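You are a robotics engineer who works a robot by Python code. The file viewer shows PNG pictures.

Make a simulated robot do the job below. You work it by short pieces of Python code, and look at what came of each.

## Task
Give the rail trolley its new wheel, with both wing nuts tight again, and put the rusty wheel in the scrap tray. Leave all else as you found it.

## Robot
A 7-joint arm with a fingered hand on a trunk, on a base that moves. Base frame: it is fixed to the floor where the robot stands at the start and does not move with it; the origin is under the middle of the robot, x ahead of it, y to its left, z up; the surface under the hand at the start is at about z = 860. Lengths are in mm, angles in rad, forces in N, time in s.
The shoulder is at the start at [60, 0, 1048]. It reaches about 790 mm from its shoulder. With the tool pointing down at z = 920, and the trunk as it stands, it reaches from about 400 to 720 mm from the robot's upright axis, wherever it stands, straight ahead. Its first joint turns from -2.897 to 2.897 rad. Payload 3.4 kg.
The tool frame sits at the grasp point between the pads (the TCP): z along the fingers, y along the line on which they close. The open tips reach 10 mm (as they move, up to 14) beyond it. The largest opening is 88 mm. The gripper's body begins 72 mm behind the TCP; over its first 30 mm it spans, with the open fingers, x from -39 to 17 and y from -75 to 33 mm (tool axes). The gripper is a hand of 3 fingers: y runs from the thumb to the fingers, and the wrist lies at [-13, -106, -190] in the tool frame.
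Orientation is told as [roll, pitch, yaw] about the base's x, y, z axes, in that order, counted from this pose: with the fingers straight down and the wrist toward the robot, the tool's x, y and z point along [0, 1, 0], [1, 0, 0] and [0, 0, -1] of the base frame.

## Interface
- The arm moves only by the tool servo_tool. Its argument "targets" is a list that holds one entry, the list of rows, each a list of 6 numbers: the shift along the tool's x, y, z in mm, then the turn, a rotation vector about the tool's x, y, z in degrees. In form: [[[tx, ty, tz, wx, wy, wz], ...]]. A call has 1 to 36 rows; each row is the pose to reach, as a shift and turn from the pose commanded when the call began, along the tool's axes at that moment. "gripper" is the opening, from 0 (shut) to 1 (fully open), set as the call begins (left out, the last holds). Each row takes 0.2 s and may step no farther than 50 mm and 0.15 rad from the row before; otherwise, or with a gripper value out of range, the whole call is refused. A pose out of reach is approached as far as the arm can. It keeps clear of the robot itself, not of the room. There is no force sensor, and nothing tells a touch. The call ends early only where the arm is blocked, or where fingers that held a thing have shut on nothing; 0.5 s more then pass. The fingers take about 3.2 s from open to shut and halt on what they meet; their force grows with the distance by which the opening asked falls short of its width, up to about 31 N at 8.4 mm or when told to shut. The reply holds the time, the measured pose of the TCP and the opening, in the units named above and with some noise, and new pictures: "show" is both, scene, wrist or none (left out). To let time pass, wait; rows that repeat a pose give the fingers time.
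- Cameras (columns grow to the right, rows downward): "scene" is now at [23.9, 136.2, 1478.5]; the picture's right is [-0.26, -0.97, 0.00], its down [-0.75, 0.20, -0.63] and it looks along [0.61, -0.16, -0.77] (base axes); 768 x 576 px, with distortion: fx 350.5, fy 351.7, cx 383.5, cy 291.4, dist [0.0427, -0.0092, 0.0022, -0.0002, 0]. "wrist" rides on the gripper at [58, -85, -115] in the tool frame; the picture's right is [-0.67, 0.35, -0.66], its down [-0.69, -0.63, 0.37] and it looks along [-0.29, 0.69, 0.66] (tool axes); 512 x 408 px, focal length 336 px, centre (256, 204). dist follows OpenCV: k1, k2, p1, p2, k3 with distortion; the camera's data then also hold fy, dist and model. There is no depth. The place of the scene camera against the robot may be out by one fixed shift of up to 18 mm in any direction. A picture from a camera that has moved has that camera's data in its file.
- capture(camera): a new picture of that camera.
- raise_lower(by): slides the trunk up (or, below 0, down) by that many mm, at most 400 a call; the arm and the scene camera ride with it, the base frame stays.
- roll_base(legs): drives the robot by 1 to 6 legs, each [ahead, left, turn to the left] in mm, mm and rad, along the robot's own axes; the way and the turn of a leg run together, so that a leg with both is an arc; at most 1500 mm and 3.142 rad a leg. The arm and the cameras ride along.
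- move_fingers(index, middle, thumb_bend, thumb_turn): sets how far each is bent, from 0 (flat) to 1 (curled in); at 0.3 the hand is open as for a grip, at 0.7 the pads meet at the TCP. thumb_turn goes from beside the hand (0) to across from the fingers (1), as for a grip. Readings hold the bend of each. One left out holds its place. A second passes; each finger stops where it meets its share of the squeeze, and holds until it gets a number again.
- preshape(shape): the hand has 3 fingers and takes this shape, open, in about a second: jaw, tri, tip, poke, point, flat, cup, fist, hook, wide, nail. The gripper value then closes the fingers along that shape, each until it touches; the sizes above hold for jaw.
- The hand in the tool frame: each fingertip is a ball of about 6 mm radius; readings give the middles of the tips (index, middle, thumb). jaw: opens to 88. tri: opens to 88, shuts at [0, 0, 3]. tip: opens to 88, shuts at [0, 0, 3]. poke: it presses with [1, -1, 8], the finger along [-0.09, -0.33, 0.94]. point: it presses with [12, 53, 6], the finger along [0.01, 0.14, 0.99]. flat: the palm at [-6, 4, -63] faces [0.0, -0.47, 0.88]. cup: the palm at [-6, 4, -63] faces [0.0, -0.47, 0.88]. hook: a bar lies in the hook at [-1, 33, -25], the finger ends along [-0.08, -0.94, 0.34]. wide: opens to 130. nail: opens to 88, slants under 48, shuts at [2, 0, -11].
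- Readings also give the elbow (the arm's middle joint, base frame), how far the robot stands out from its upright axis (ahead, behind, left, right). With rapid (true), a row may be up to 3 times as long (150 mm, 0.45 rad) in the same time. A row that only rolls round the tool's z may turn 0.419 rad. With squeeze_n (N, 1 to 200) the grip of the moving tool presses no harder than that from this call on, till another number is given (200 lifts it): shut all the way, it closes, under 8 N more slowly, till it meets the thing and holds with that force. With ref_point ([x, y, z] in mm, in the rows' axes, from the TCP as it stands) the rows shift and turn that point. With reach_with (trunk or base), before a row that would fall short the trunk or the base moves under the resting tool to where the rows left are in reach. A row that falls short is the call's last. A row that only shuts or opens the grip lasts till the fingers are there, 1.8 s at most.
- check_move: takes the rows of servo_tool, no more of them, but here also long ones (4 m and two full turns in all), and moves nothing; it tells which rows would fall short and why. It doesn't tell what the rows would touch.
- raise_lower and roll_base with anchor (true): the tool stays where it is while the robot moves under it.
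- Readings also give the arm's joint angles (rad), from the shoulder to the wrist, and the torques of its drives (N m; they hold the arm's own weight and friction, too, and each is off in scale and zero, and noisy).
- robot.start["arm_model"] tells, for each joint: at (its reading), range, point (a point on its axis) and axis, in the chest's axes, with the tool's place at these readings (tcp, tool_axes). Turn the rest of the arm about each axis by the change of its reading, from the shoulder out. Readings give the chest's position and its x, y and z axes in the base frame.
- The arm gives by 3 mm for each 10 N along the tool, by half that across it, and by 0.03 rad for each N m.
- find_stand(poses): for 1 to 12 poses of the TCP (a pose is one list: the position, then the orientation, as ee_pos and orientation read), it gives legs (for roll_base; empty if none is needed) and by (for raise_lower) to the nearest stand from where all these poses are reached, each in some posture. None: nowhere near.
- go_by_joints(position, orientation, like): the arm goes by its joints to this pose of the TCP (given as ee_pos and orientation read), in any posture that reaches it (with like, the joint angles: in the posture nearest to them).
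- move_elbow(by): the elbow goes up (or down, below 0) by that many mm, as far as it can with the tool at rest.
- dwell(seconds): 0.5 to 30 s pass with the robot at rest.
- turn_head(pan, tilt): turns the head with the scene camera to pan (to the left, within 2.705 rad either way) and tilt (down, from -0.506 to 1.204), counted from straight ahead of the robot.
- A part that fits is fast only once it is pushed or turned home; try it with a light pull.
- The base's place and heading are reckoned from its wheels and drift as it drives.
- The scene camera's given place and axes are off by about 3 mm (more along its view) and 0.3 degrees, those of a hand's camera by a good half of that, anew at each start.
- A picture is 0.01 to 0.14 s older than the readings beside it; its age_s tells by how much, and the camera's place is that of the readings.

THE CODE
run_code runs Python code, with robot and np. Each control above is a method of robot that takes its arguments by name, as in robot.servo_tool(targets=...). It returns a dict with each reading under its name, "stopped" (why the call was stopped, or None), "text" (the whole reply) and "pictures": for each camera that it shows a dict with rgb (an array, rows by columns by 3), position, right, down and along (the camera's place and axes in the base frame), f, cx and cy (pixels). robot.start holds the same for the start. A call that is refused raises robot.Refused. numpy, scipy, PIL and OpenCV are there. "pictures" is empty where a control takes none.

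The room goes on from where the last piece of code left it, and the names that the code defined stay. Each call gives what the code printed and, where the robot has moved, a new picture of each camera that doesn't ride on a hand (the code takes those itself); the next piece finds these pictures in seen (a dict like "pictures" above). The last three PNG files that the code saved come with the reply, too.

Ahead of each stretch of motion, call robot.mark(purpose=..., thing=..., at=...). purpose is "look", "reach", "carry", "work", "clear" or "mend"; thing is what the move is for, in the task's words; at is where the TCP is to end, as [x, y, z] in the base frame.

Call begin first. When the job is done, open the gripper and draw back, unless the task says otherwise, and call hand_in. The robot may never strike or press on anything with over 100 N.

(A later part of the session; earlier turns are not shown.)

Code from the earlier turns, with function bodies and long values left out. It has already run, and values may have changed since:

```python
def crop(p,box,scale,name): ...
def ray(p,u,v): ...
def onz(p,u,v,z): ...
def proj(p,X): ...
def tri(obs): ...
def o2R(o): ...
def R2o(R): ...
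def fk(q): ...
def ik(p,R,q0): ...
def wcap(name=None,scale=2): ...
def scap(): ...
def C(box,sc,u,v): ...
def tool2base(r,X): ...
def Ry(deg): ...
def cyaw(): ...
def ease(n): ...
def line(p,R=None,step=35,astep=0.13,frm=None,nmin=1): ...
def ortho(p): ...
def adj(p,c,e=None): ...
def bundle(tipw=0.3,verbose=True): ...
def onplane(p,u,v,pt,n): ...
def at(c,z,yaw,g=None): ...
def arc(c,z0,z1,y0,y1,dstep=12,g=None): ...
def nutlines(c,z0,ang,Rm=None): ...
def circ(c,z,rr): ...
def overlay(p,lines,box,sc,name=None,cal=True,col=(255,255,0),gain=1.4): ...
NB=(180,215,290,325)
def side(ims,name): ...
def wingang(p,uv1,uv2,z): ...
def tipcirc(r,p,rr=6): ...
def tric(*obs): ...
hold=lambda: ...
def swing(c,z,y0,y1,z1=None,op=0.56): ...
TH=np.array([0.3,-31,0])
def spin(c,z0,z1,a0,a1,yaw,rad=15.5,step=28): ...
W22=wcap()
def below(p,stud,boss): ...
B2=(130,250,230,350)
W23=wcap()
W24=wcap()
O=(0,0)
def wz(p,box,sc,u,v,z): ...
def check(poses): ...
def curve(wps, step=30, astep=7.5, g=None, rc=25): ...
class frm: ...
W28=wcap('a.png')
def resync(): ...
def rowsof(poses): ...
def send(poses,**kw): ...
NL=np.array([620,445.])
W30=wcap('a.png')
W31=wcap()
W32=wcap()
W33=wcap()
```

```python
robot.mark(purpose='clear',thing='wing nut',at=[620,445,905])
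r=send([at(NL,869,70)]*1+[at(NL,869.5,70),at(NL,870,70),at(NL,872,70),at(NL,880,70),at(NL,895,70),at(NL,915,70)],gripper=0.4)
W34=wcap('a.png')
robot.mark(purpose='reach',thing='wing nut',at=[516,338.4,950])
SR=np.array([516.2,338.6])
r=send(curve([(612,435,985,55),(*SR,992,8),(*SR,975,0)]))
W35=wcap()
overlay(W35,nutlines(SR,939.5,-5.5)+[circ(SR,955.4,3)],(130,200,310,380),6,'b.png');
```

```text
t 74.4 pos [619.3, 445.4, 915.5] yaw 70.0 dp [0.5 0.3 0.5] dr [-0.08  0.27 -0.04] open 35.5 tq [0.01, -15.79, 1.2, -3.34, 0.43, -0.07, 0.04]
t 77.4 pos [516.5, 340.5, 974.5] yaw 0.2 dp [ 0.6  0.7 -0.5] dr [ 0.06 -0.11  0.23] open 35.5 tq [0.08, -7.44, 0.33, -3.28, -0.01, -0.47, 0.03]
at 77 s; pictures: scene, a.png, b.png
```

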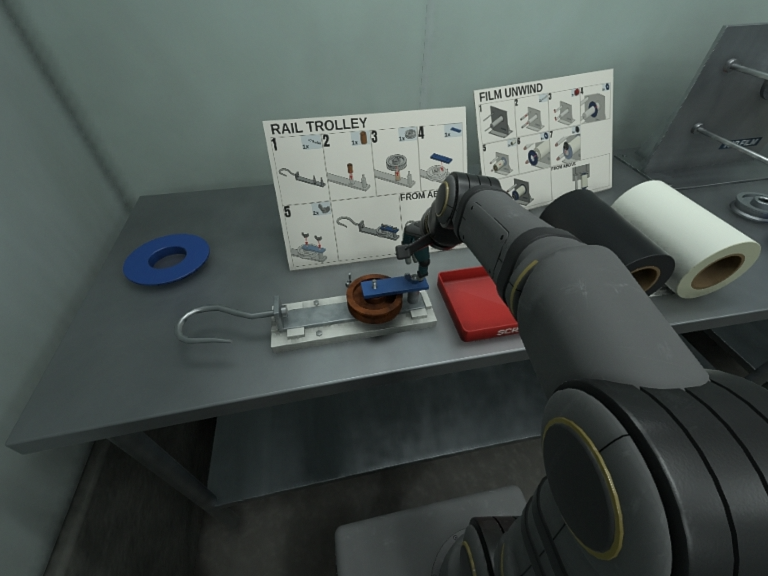

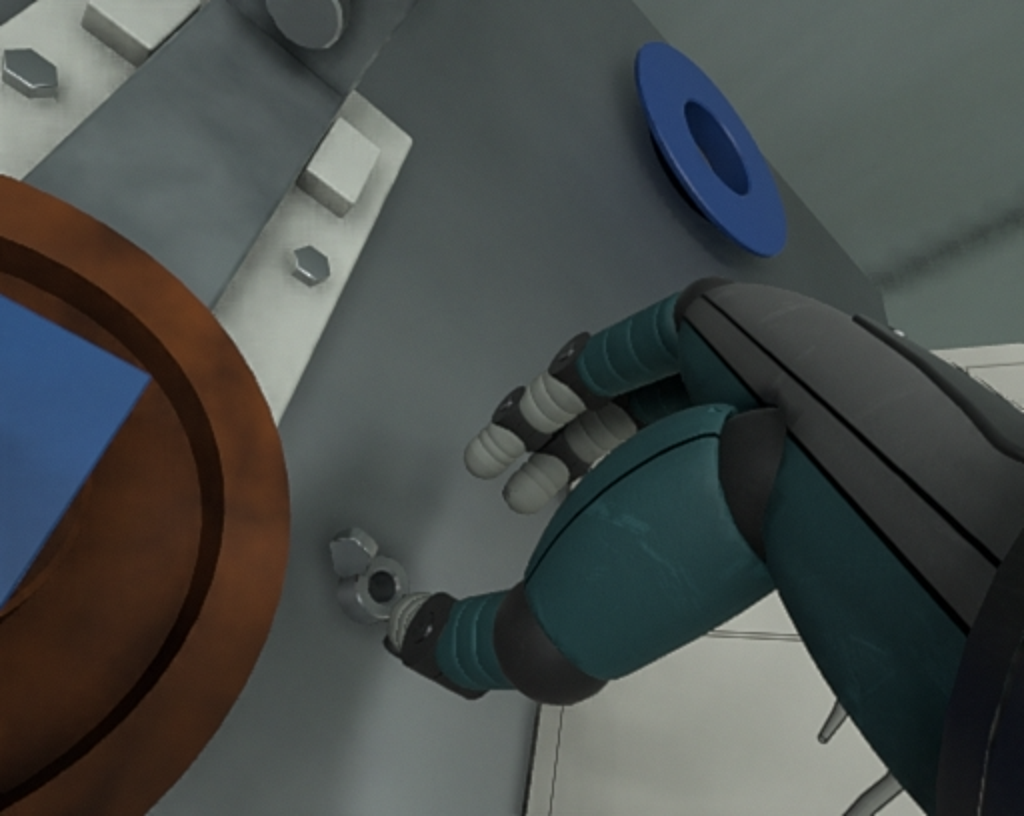

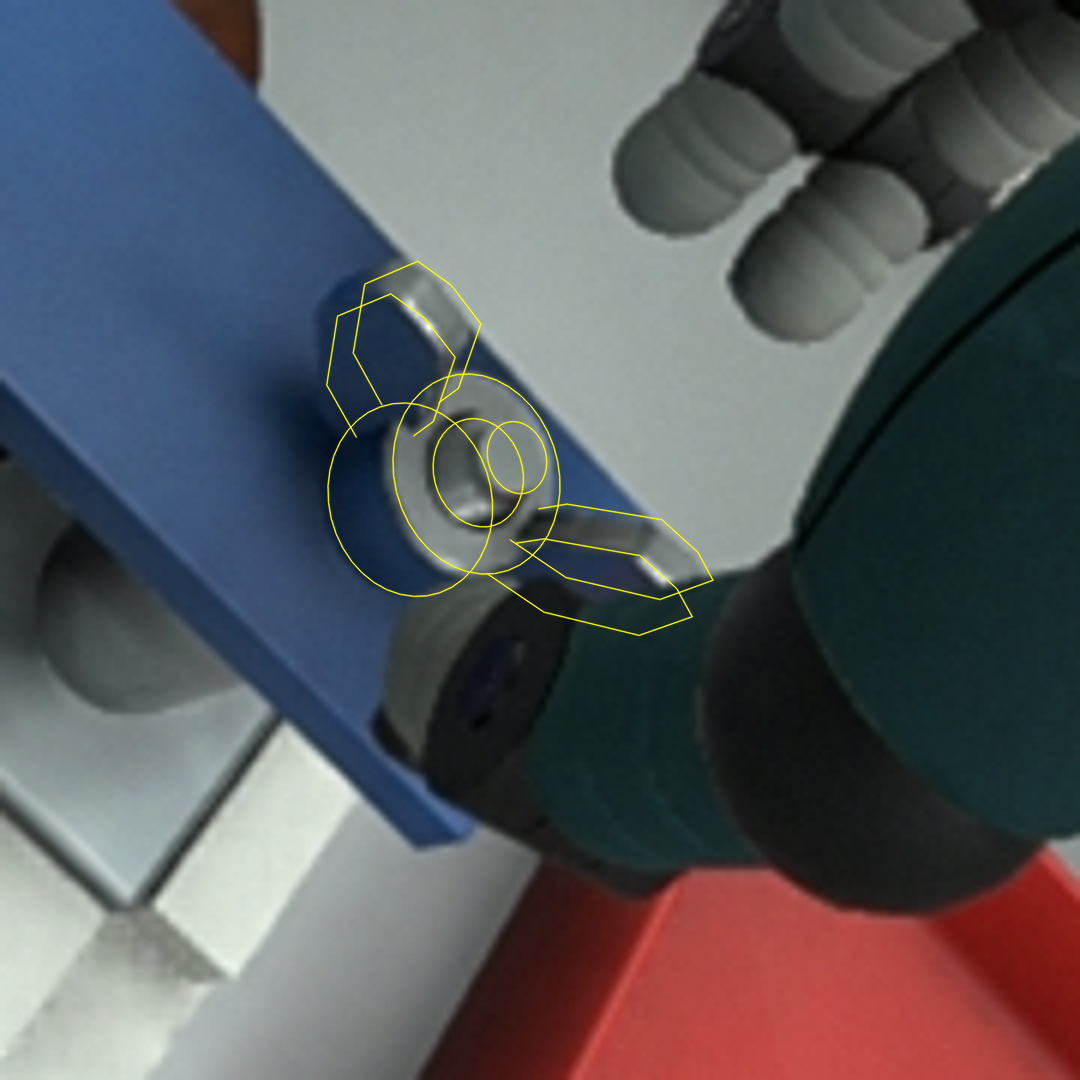

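```python
SR=np.array([515.8,338.6])
r=send(line(*at(SR,950,0),step=12),gripper=0.3)
r=send(hold(),gripper=0,squeeze_n=18);print(r['fingertips'])
W36=wcap()
robot.mark(purpose='work',thing='wing nut',at=[515.8,338.6,950.5])
r=send(arc(SR,950,950.4,0,45,dstep=8));print(r['fingertips'])
W37=wcap()
side([overlay(W36,nutlines(SR,939.5,-5.5),NB,6),overlay(W37,nutlines(SR,939.6,39.5),NB,6)],'a.png')
```

```text
t 78.5 pos [516.5, 340.0, 950.9] yaw 0.3 dp [1.  0.2 0.9] dr [0.06 0.   0.29] open 25.3 tq [-0.09, -7.96, 0.28, -3.22, -0.01, -0.47, 0.05]
t 80.3 pos [515.0, 337.7, 951.3] yaw 0.2 dp [-0.5 -2.1  1.3] dr [0.   0.   0.23] open 11.2 tq [-0.8, -8.07, 1.25, -3.94, 0.68, -0.74, 0.09]
[[5.3, 11.7, 2.7], [-10.3, 6.4, 1.3], [-0.7, -10.4, 2.3]]
t 82.4 pos [515.6, 335.8, 950.2] yaw 44.4 dp [ 0.9 -3.4 -0.2] dr [-0.24 -0.32 -0.6 ] open 11.1 tq [-0.85, -9.63, 1.61, -2.77, 0.89, 0.37, 0.05]
[[3.8, 13.6, 1.8], [-10.3, 6.4, 1.3], [0.7, -8.3, 2.2]]
at 82 s; pictures: scene, a.png
```

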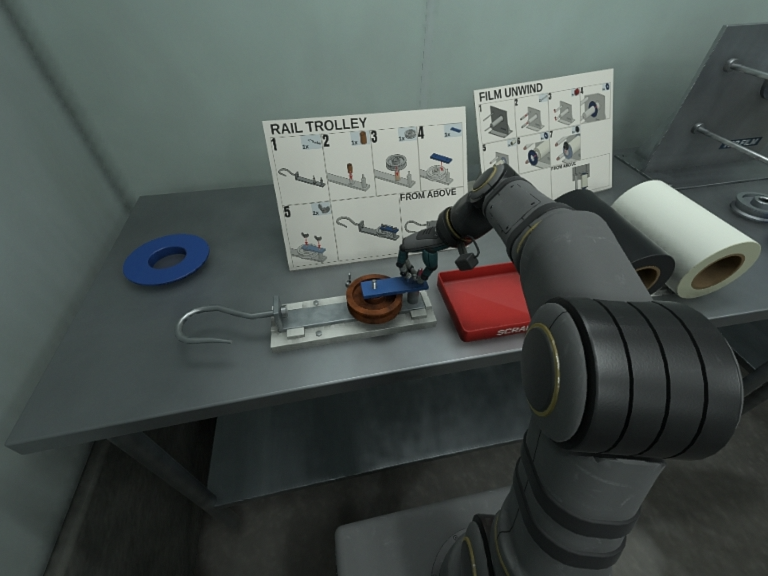

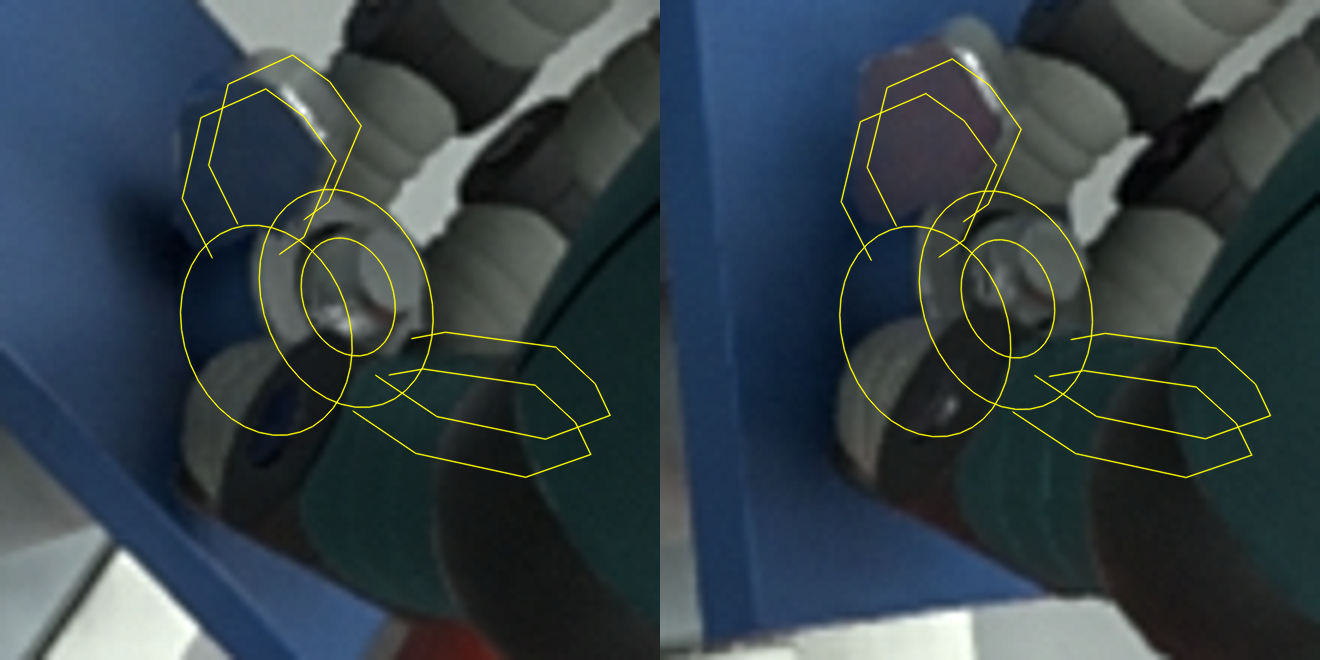

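```python
def pol(c,rad,a): return np.array(c)+rad*np.array([np.cos(np.radians(a)),np.sin(np.radians(a))])
r=send(hold(),gripper=0.56);print(r['fingertips'])
W38=wcap()
ps=[at(pol(SR,24,228),956,45,TH),at(pol(SR,15,240),959.8,45,TH)]+spin(SR,959.8,962.8,240,1014,45,rad=14.5)
r=send(ps);print(r['fingertips'])
W39=wcap()
side([overlay(W38,nutlines(SR,939.6,30),(180,215,280,315),7,gain=1.8),overlay(W39,nutlines(SR,942.8,40)+[circ(SR,955.4,3)],B2,7,gain=1.8)],'a.png')
```

```text
t 85.0 pos [515.2, 339.6, 950.8] yaw 44.9 dp [0.5 0.4 0.4] dr [-0.12 -0.36 -0.14] open 52.8 tq [0.59, -10.08, -0.16, -2.7, 0.08, -0.18, -0.07]
[[4.7, 34.8, 4.6], [-9.0, 31.4, 3.8], [0.5, -30.5, 2.8]]
t 91.5 pos [543.3, 346.7, 961.9] yaw 45.0 dp [-0.5 -0.4 -0.9] dr [-0.12  0.04  0.03] open 49.7 tq [-0.01, -11.11, 0.34, -3.42, 0.48, -0.24, 0.02]
[[5.0, 31.5, 2.3], [-9.0, 31.4, 3.8], [0.2, -32.8, 1.9]]
at 92 s; pictures: scene, a.png
```

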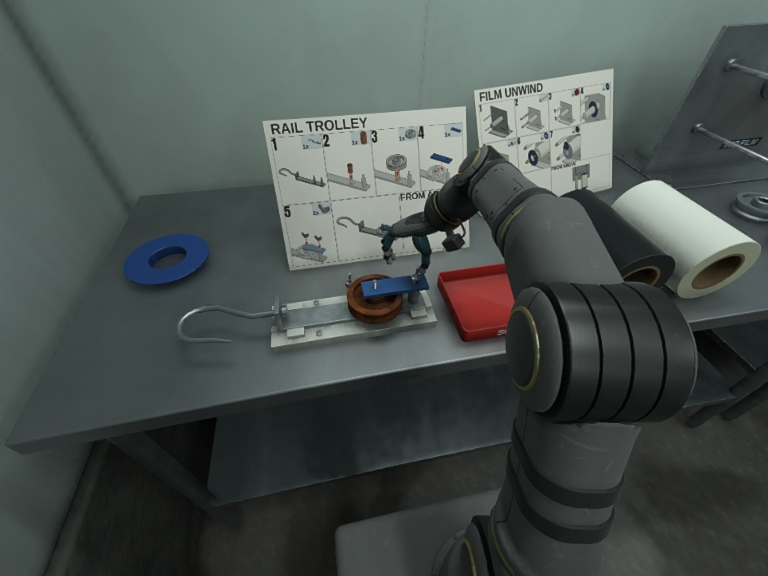

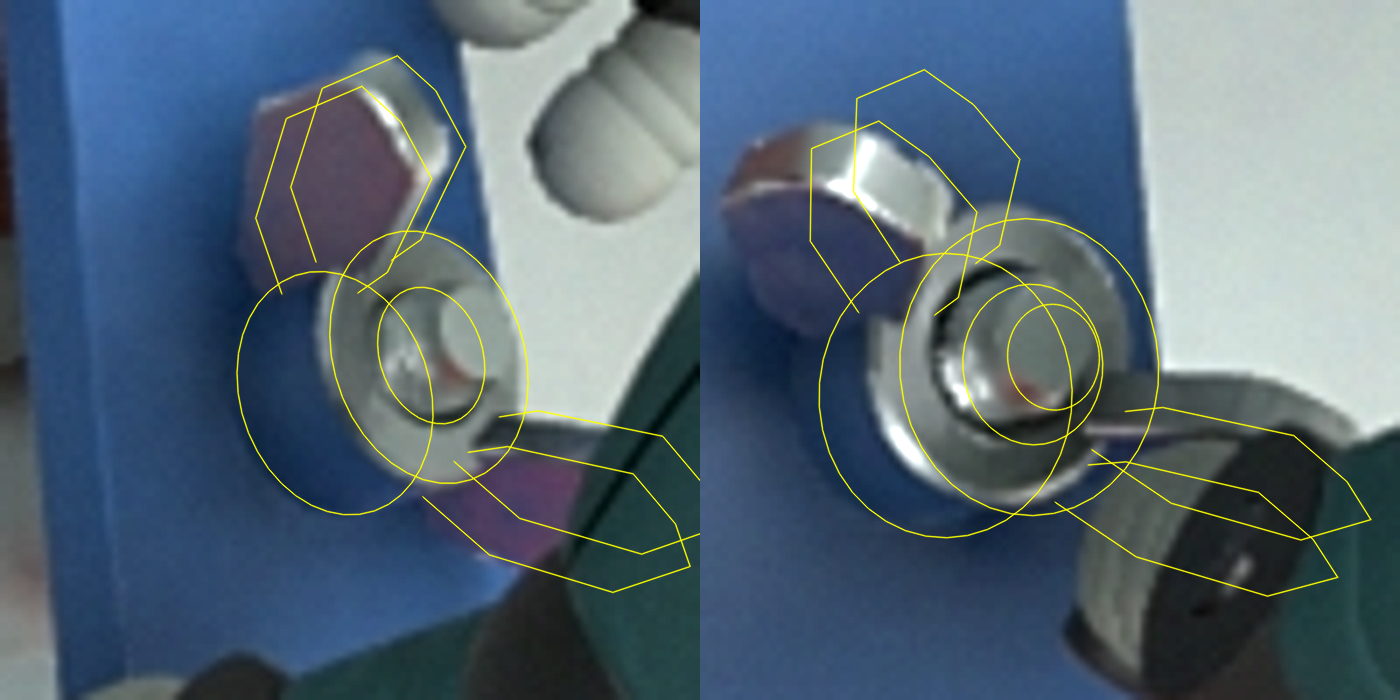

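```python
print(below(W38,C((180,215),7,476,328),C((180,215),7,420,355)),below(W39,C(B2,7,336,343),C(B2,7,303,350)))
B3=(145,270,205,330)
side([overlay(W39,[],B3,11,gain=1.6),overlay(W22,[],B3,11,gain=1.6)],'a.png')
```

```text
(array([515.1, 339. , 955.4]), array([5.95]), array([-0.25, -0.66])) (array([514.8, 339.5, 955.4]), array([3.7]), array([0.21, 0.59]))
at 92 s; pictures: a.png
```

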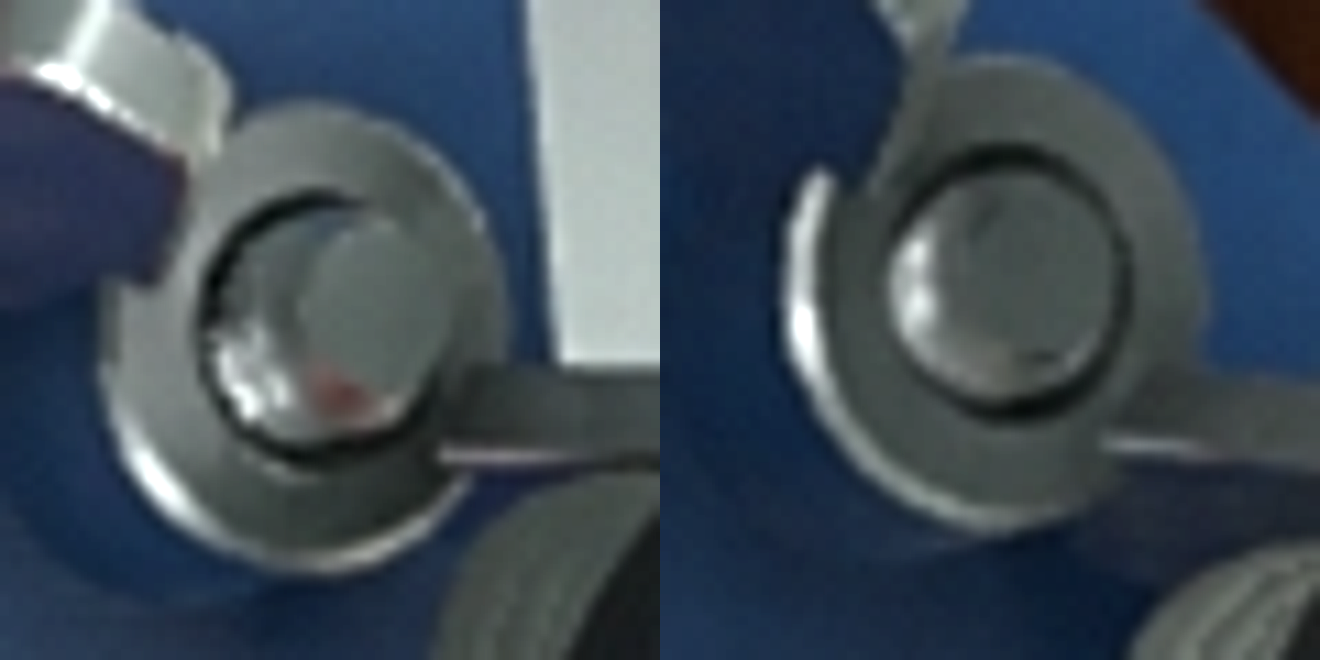

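```python
SR=np.array([515.2,339.0])
B4=(130,270,260,400)
ims=[]
for a0,a1,z0,z1 in((294,474,961,960.2),(474,654,960.2,961)):
    r=send(spin(SR,z0,z1,a0,a1,45,rad=13.3));print(r['fingertips'])
    w=wcap();ims.append(overlay(w,[circ(SR,955.4,3)],B4,5.5,gain=1.7))
W40=w
side(ims,'a.png')
side([overlay(W39,[],B3,11,gain=1.6),overlay(W40,[],B3,11,gain=1.6)],'b.png')
```

```text
t 93.5 pos [534.4, 370.3, 962.0] yaw 45.4 dp [ 2.5 -2.6  1.8] dr [-0.32 -0.16  0.38] open 44.9 tq [-1.62, -9.38, 1.94, -0.78, 0.28, 1.45, 0.52]
[[5.0, 31.5, 2.3], [-9.0, 31.4, 3.8], [-4.6, -24.7, 2.2]]
t 95.9 pos [542.0, 348.2, 962.3] yaw 45.1 dp [-0.7 -0.4  1.3] dr [-0.08 -0.08  0.15] open 49.8 tq [0.04, -11.14, 0.2, -3.41, 0.42, -0.17, 0.04]
[[5.0, 31.5, 2.3], [-9.0, 31.4, 3.8], [0.1, -30.7, 2.7]]
at 96 s; pictures: scene, a.png, b.png
```

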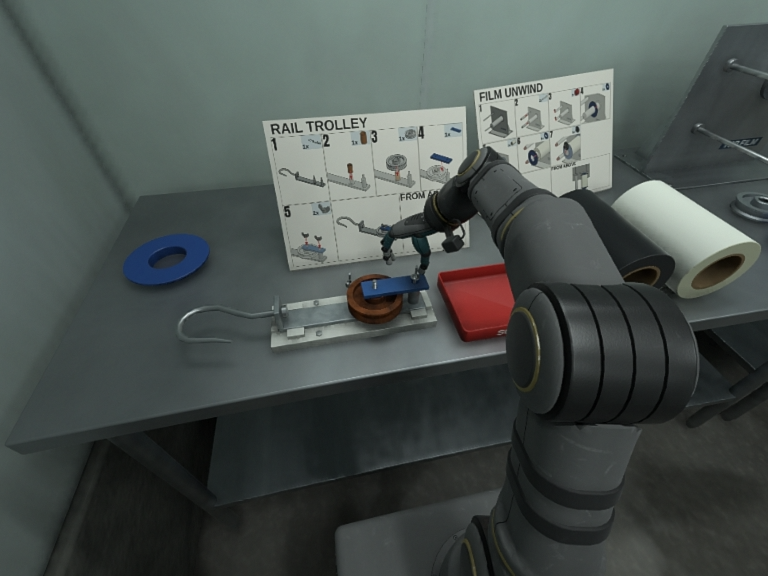

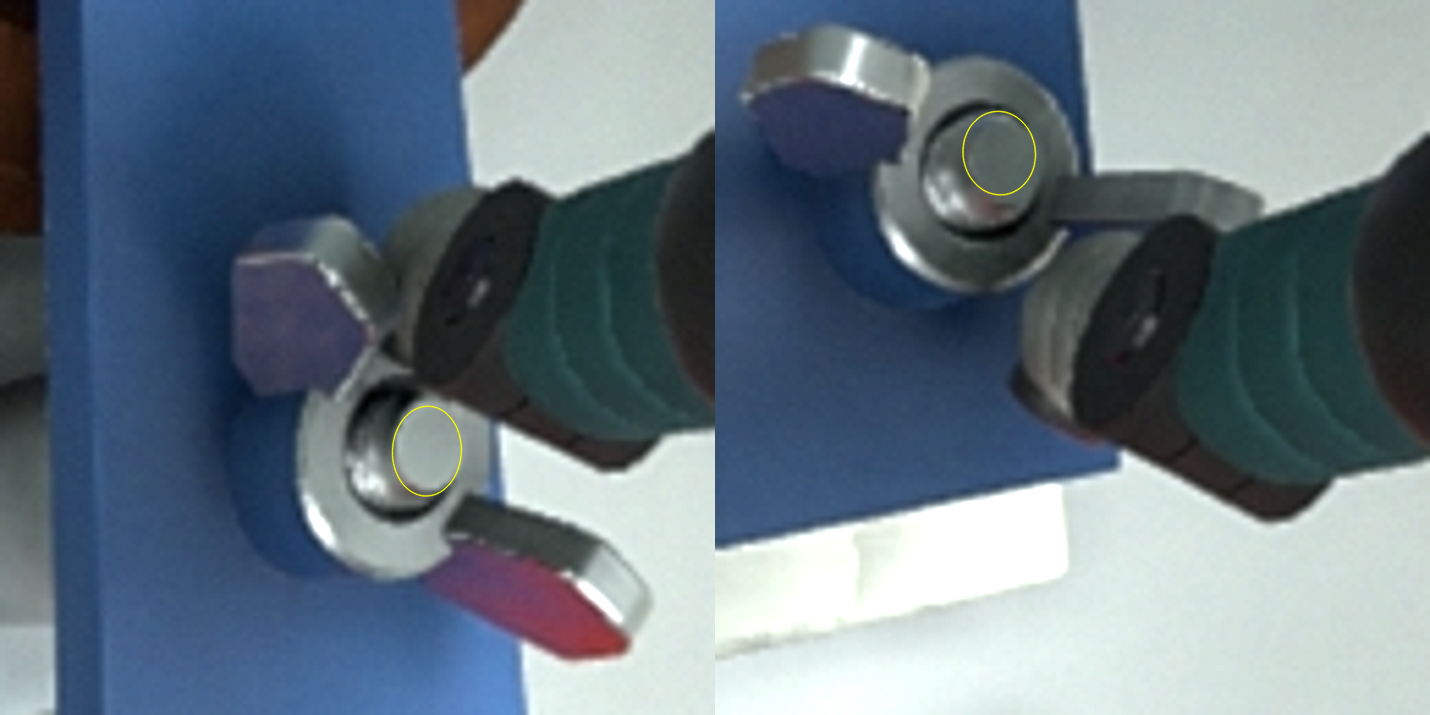

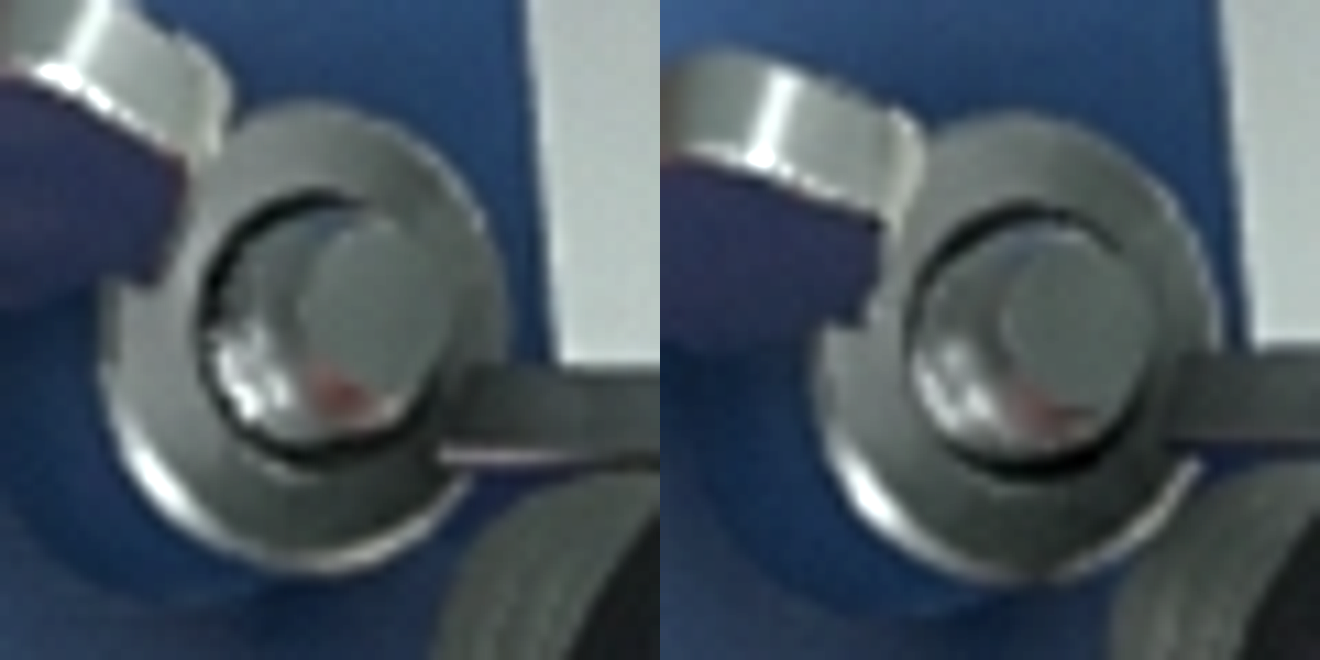

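```python
TH=np.array([0.3,-32.3,0])
ims=[]
for a0,a1,z0,z1 in((294,500,961,961.2),(500,654,961.2,962)):
    r=send(spin(SR,z0,z1,a0,a1,45,rad=16.3));print(r['fingertips'])
    w=wcap();ims.append(overlay(w,[circ(SR,955.4,3)],B4,5.5,gain=1.7))
W41=w
side(ims,'a.png')
B3=(140,265,200,325)
side([overlay(W40,[],B3,11,gain=1.6),overlay(W41,[],B3,11,gain=1.6)],'b.png')
```

```text
t 98.1 pos [527.6, 372.3, 961.6] yaw 45.1 dp [1.8 0.2 0.4] dr [-0.16 -0.    0.15] open 47.9 tq [1.14, -11.15, -0.64, -2.83, -0.14, -0.08, 0.01]
[[5.0, 31.5, 2.3], [-9.0, 31.4, 3.8], [2.8, -29.2, 4.4]]
t 100.7 pos [544.1, 345.7, 962.2] yaw 44.9 dp [-0.8 -1.   0.2] dr [-0.12  0.04 -0.08] open 51.7 tq [-0.12, -11.43, 0.59, -3.57, 0.77, -0.47, -0.07]
[[5.0, 31.5, 2.3], [-9.0, 31.4, 3.8], [-0.3, -35.0, 1.6]]
at 101 s; pictures: scene, a.png, b.png
```

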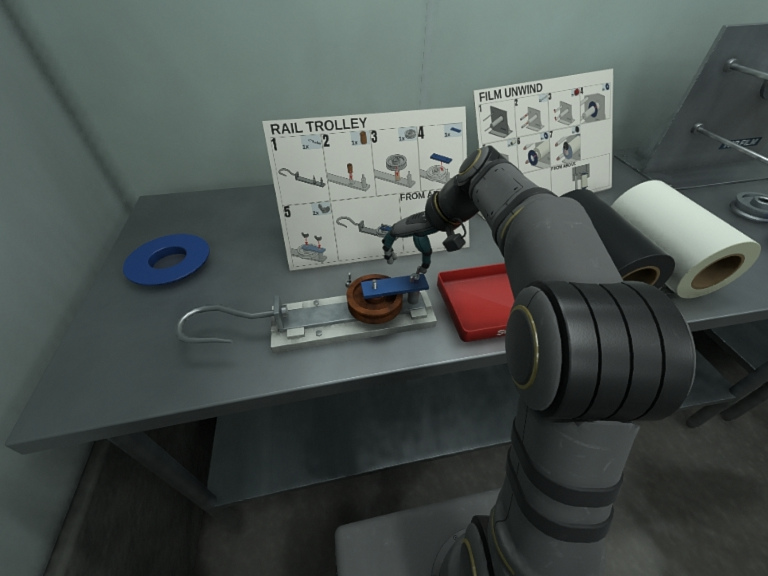

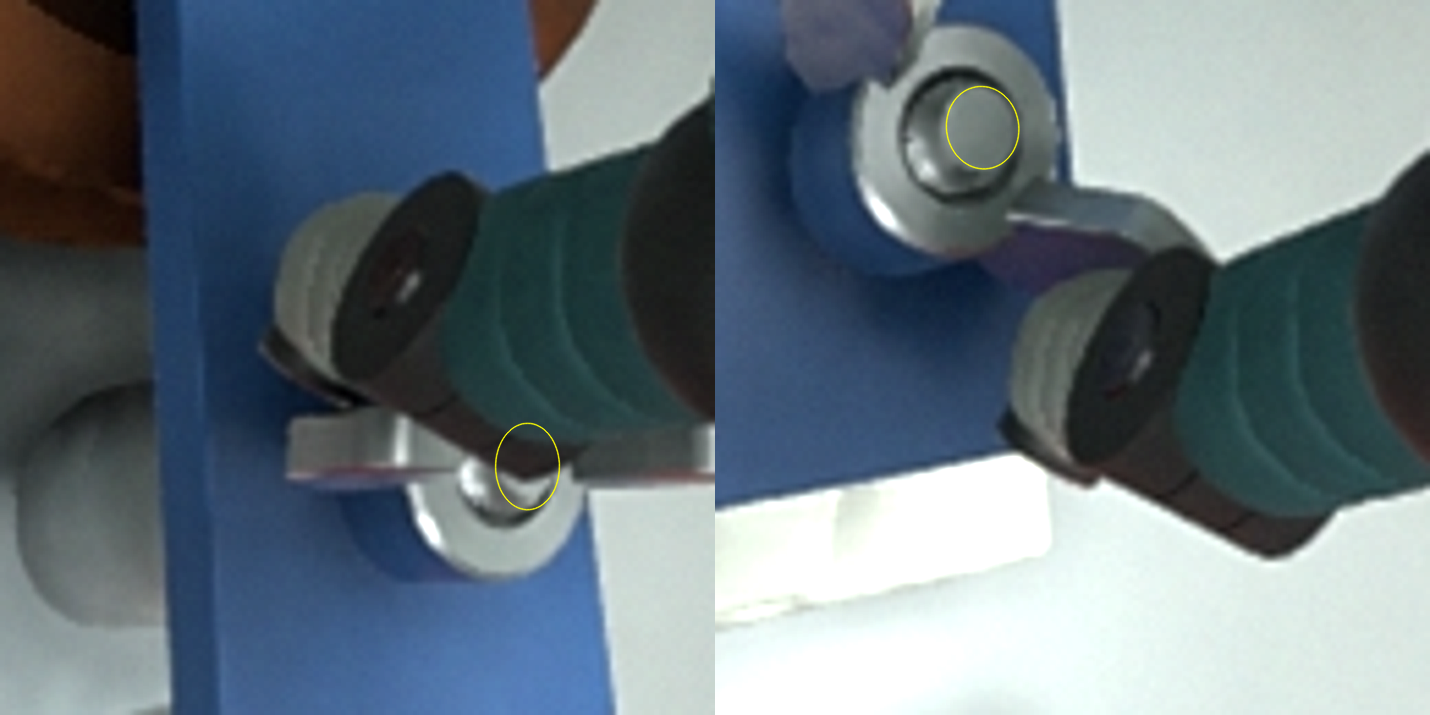

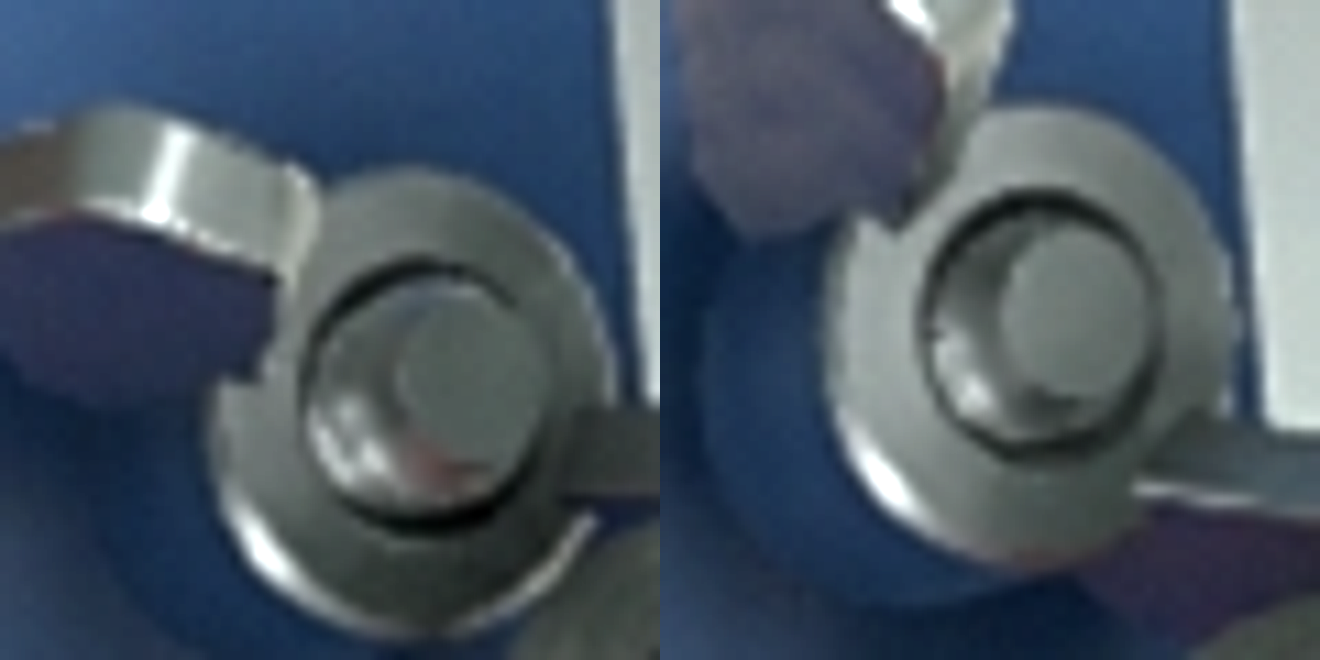

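```python
r=send(spin(SR,962,965,294,1024,45,rad=16.0));print(r['fingertips'])
W42=wcap()
side([overlay(W42,[],B2,7,gain=1.7),overlay(W42,nutlines(SR,945.1,60)+[circ(SR,955.4,3)],B2,7,gain=1.7)],'a.png')
side([overlay(W23,[],B3,8,gain=1.6),overlay(W24,[],B3,8,gain=1.6),overlay(W42,[],B3,8,gain=1.6)],'b.png')
```

```text
t 107.8 pos [545.3, 349.1, 965.9] yaw 44.9 dp [-1.9  0.7  0.9] dr [-0.04 -0.04 -0.08] open 50.1 tq [0.08, -12.38, 0.29, -3.02, 0.53, -0.21, -0.02]
[[5.0, 31.5, 2.3], [-9.0, 31.4, 3.8], [-1.6, -31.8, 2.6]]
at 108 s; pictures: scene, a.png, b.png
```

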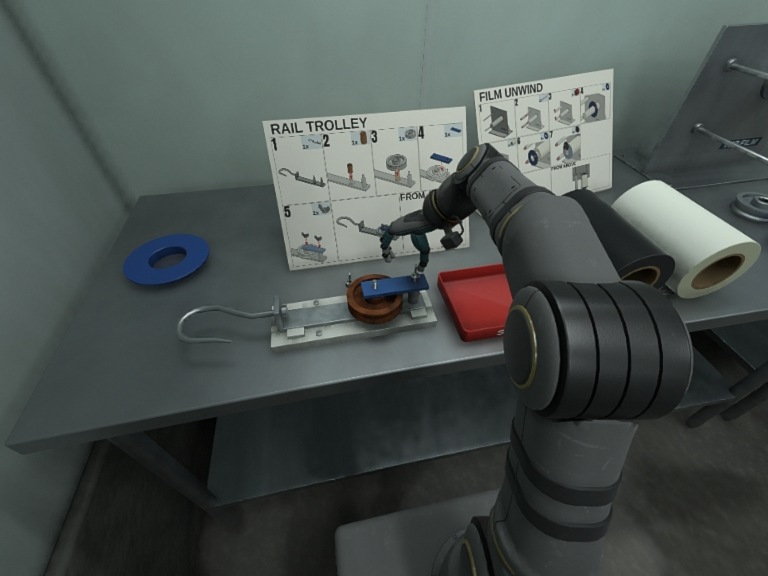

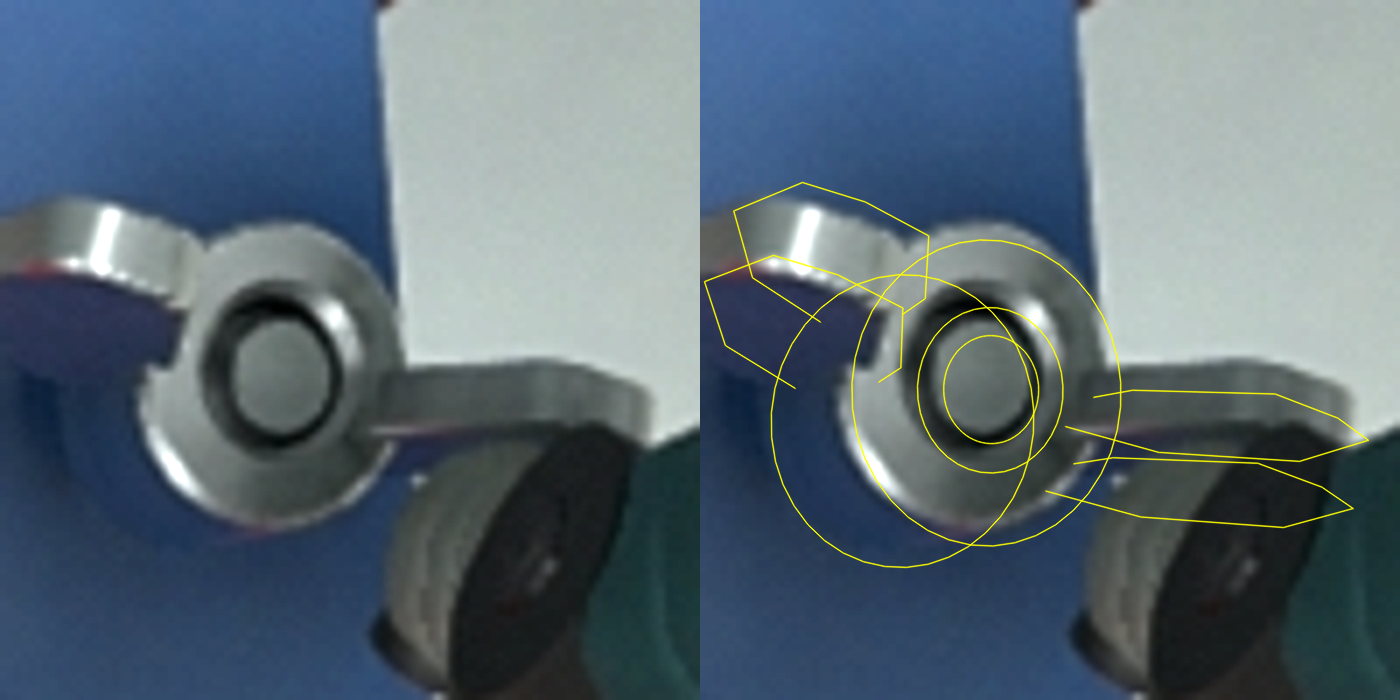

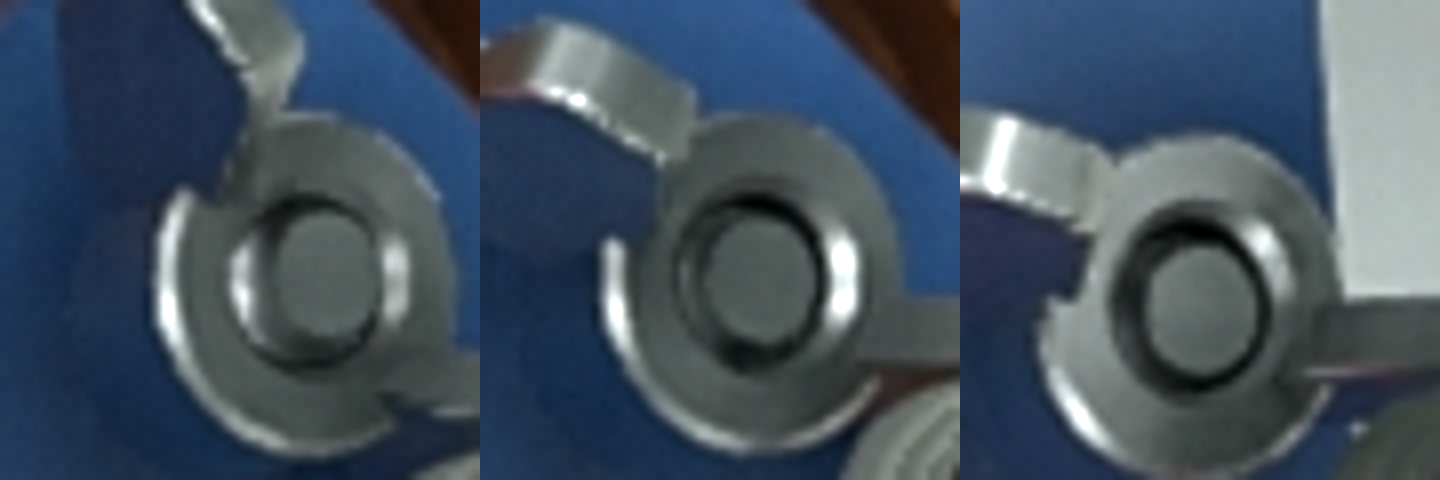

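```python
G=np.array([-2.2,-0.6,0])
robot.mark(purpose='reach',thing='wing nut',at=[515.2,339,954.8])
r=send(line(*at(SR,954.8,69),step=9))
W43=wcap()
r=send(hold(),gripper=0.0,squeeze_n=9);print(r['fingertips'])
W44=wcap()
robot.mark(purpose='carry',thing='wing nut',at=[612,370,869])
r=send([at(SR,957.5,69),at(SR,960.5,69)])
W45=wcap()
side([overlay(W43,nutlines(SR,945.1,68),NB,5),overlay(W44,[],NB,5),overlay(W45,[],NB,5)],'a.png')
```

```text
t 109.8 pos [513.4, 341.1, 955.9] yaw 69.1 dp [0.  0.8 1.1] dr [-0.13 -0.01  0.1 ] open 49.4 tq [0.23, -11.84, 0.41, -3.29, 0.34, 0.0, -0.02]
t 112.2 pos [512.4, 341.9, 956.1] yaw 69.1 dp [-1.   1.6  1.3] dr [-0.09  0.09  0.1 ] open 9.2 tq [0.53, -13.27, -0.14, -3.39, 0.44, -0.38, -0.06]
[[4.1, 5.3, 3.0], [-9.9, 8.9, 2.6], [0.5, -12.8, 2.1]]
t 113.2 pos [513.7, 341.6, 959.5] yaw 69.1 dp [ 0.3  1.3 -1. ] dr [-0.09  0.09  0.1 ] open 8.2 tq [1.0, -13.55, -0.56, -3.64, 0.36, -0.44, -0.08]
at 113 s; pictures: scene, a.png
```

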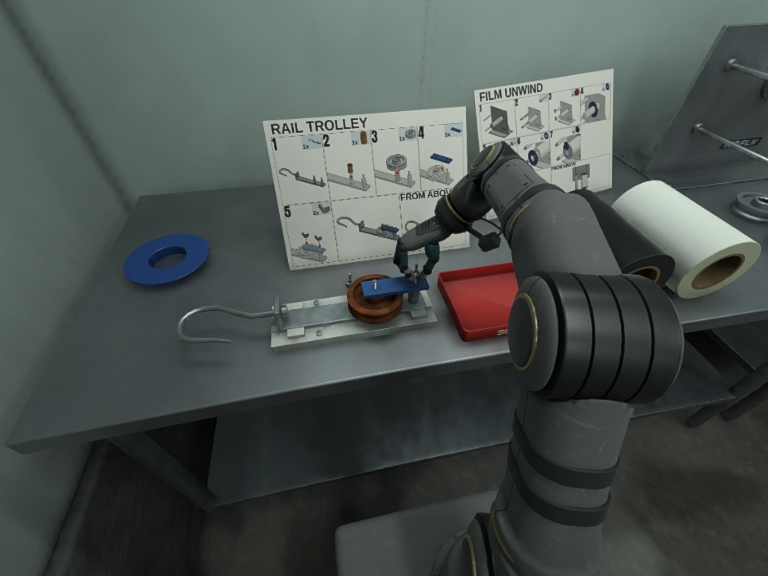

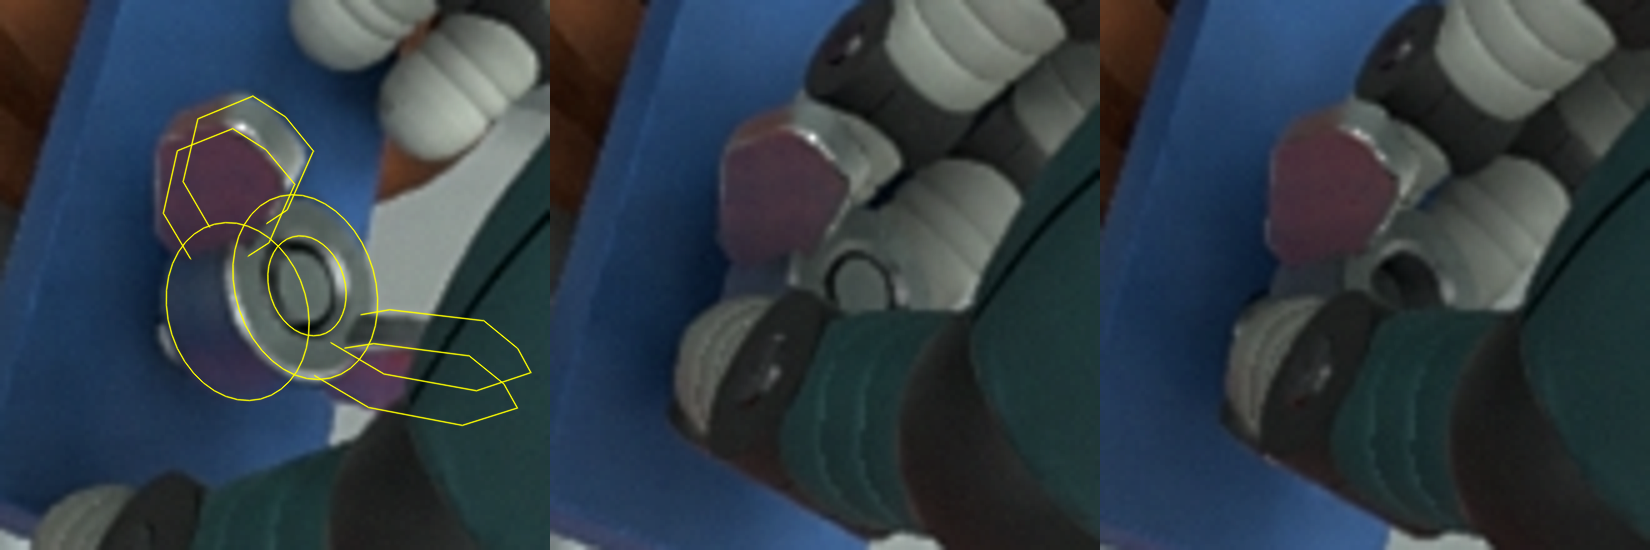

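```python
NR=np.array([616,365.])
ps=[at(SR,964,69),at(SR,971,69)]
with frm(ps[-1]): ps+=curve([(*SR,980,69),(600,360,975,66),(*NR,935,66),(*NR,880,66)])
r=send(ps);print(r['fingertips'])
W46=wcap()
side([overlay(W30,[],NB,6,gain=2),overlay(W46,[],NB,6,gain=2)],'a.png')
```

```text
t 115.8 pos [615.3, 365.7, 881.1] yaw 65.9 dp [ 1.1 -0.7  1.1] dr [-0.05  0.02 -0.05] open 6.5 tq [0.16, -16.67, 0.6, -3.15, 0.46, -0.14, -0.02]
[[4.6, 5.5, 3.7], [-9.6, 9.6, 3.7], [0.0, -13.0, 2.8]]
at 116 s; pictures: scene, a.png
```

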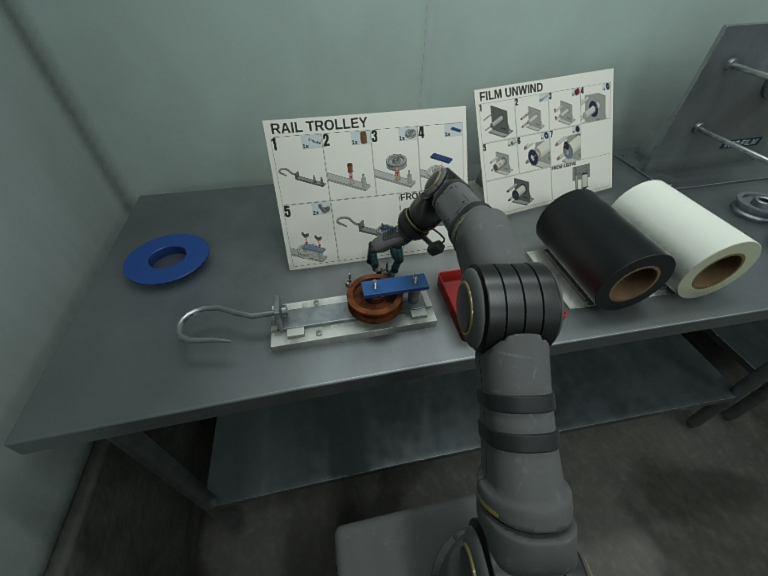

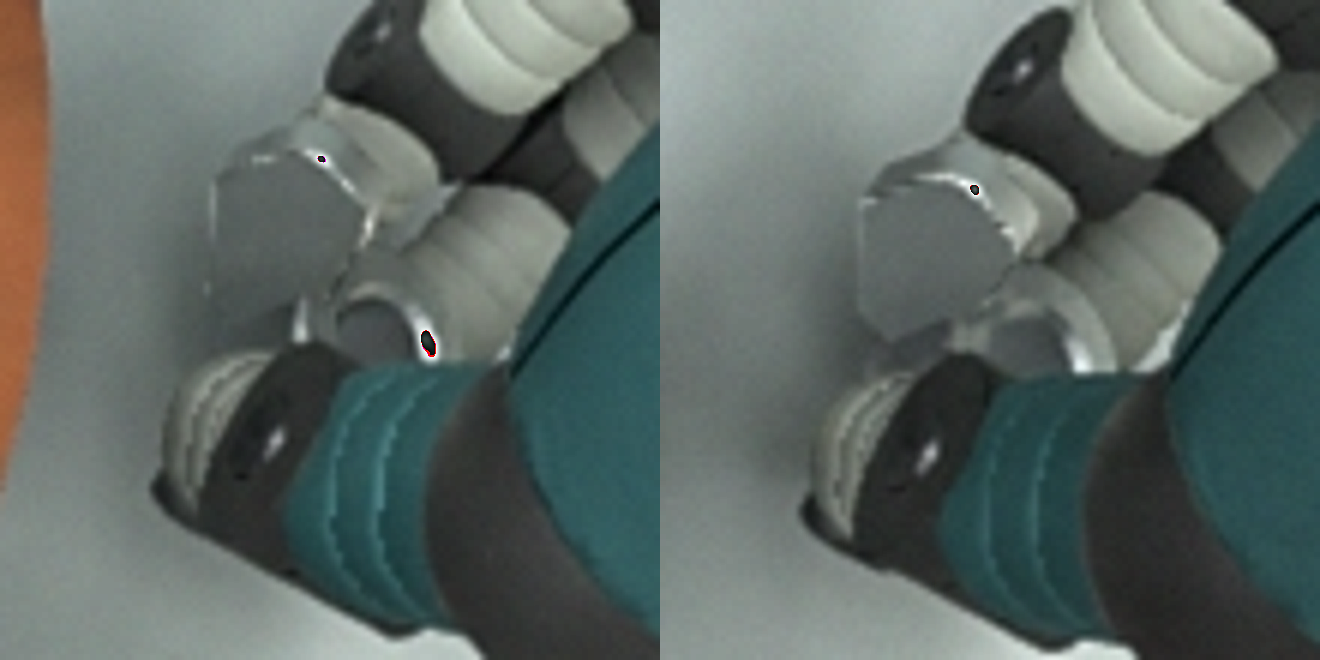

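```python
r=send([at(NR,z,66) for z in (875,871.5,869)])
W47=wcap()
side([overlay(W46,[],NB,6,gain=2.0),overlay(W47,[],NB,6,gain=2.0)],'a.png')
```

```text
t 116.8 pos [614.1, 365.2, 869.8] yaw 65.9 dp [-0.1 -1.2  0.8] dr [-0.1  -0.08 -0.05] open 6.5 tq [0.27, -16.35, 0.58, -2.99, 0.46, -0.13, -0.02]
at 117 s; pictures: scene, a.png
```

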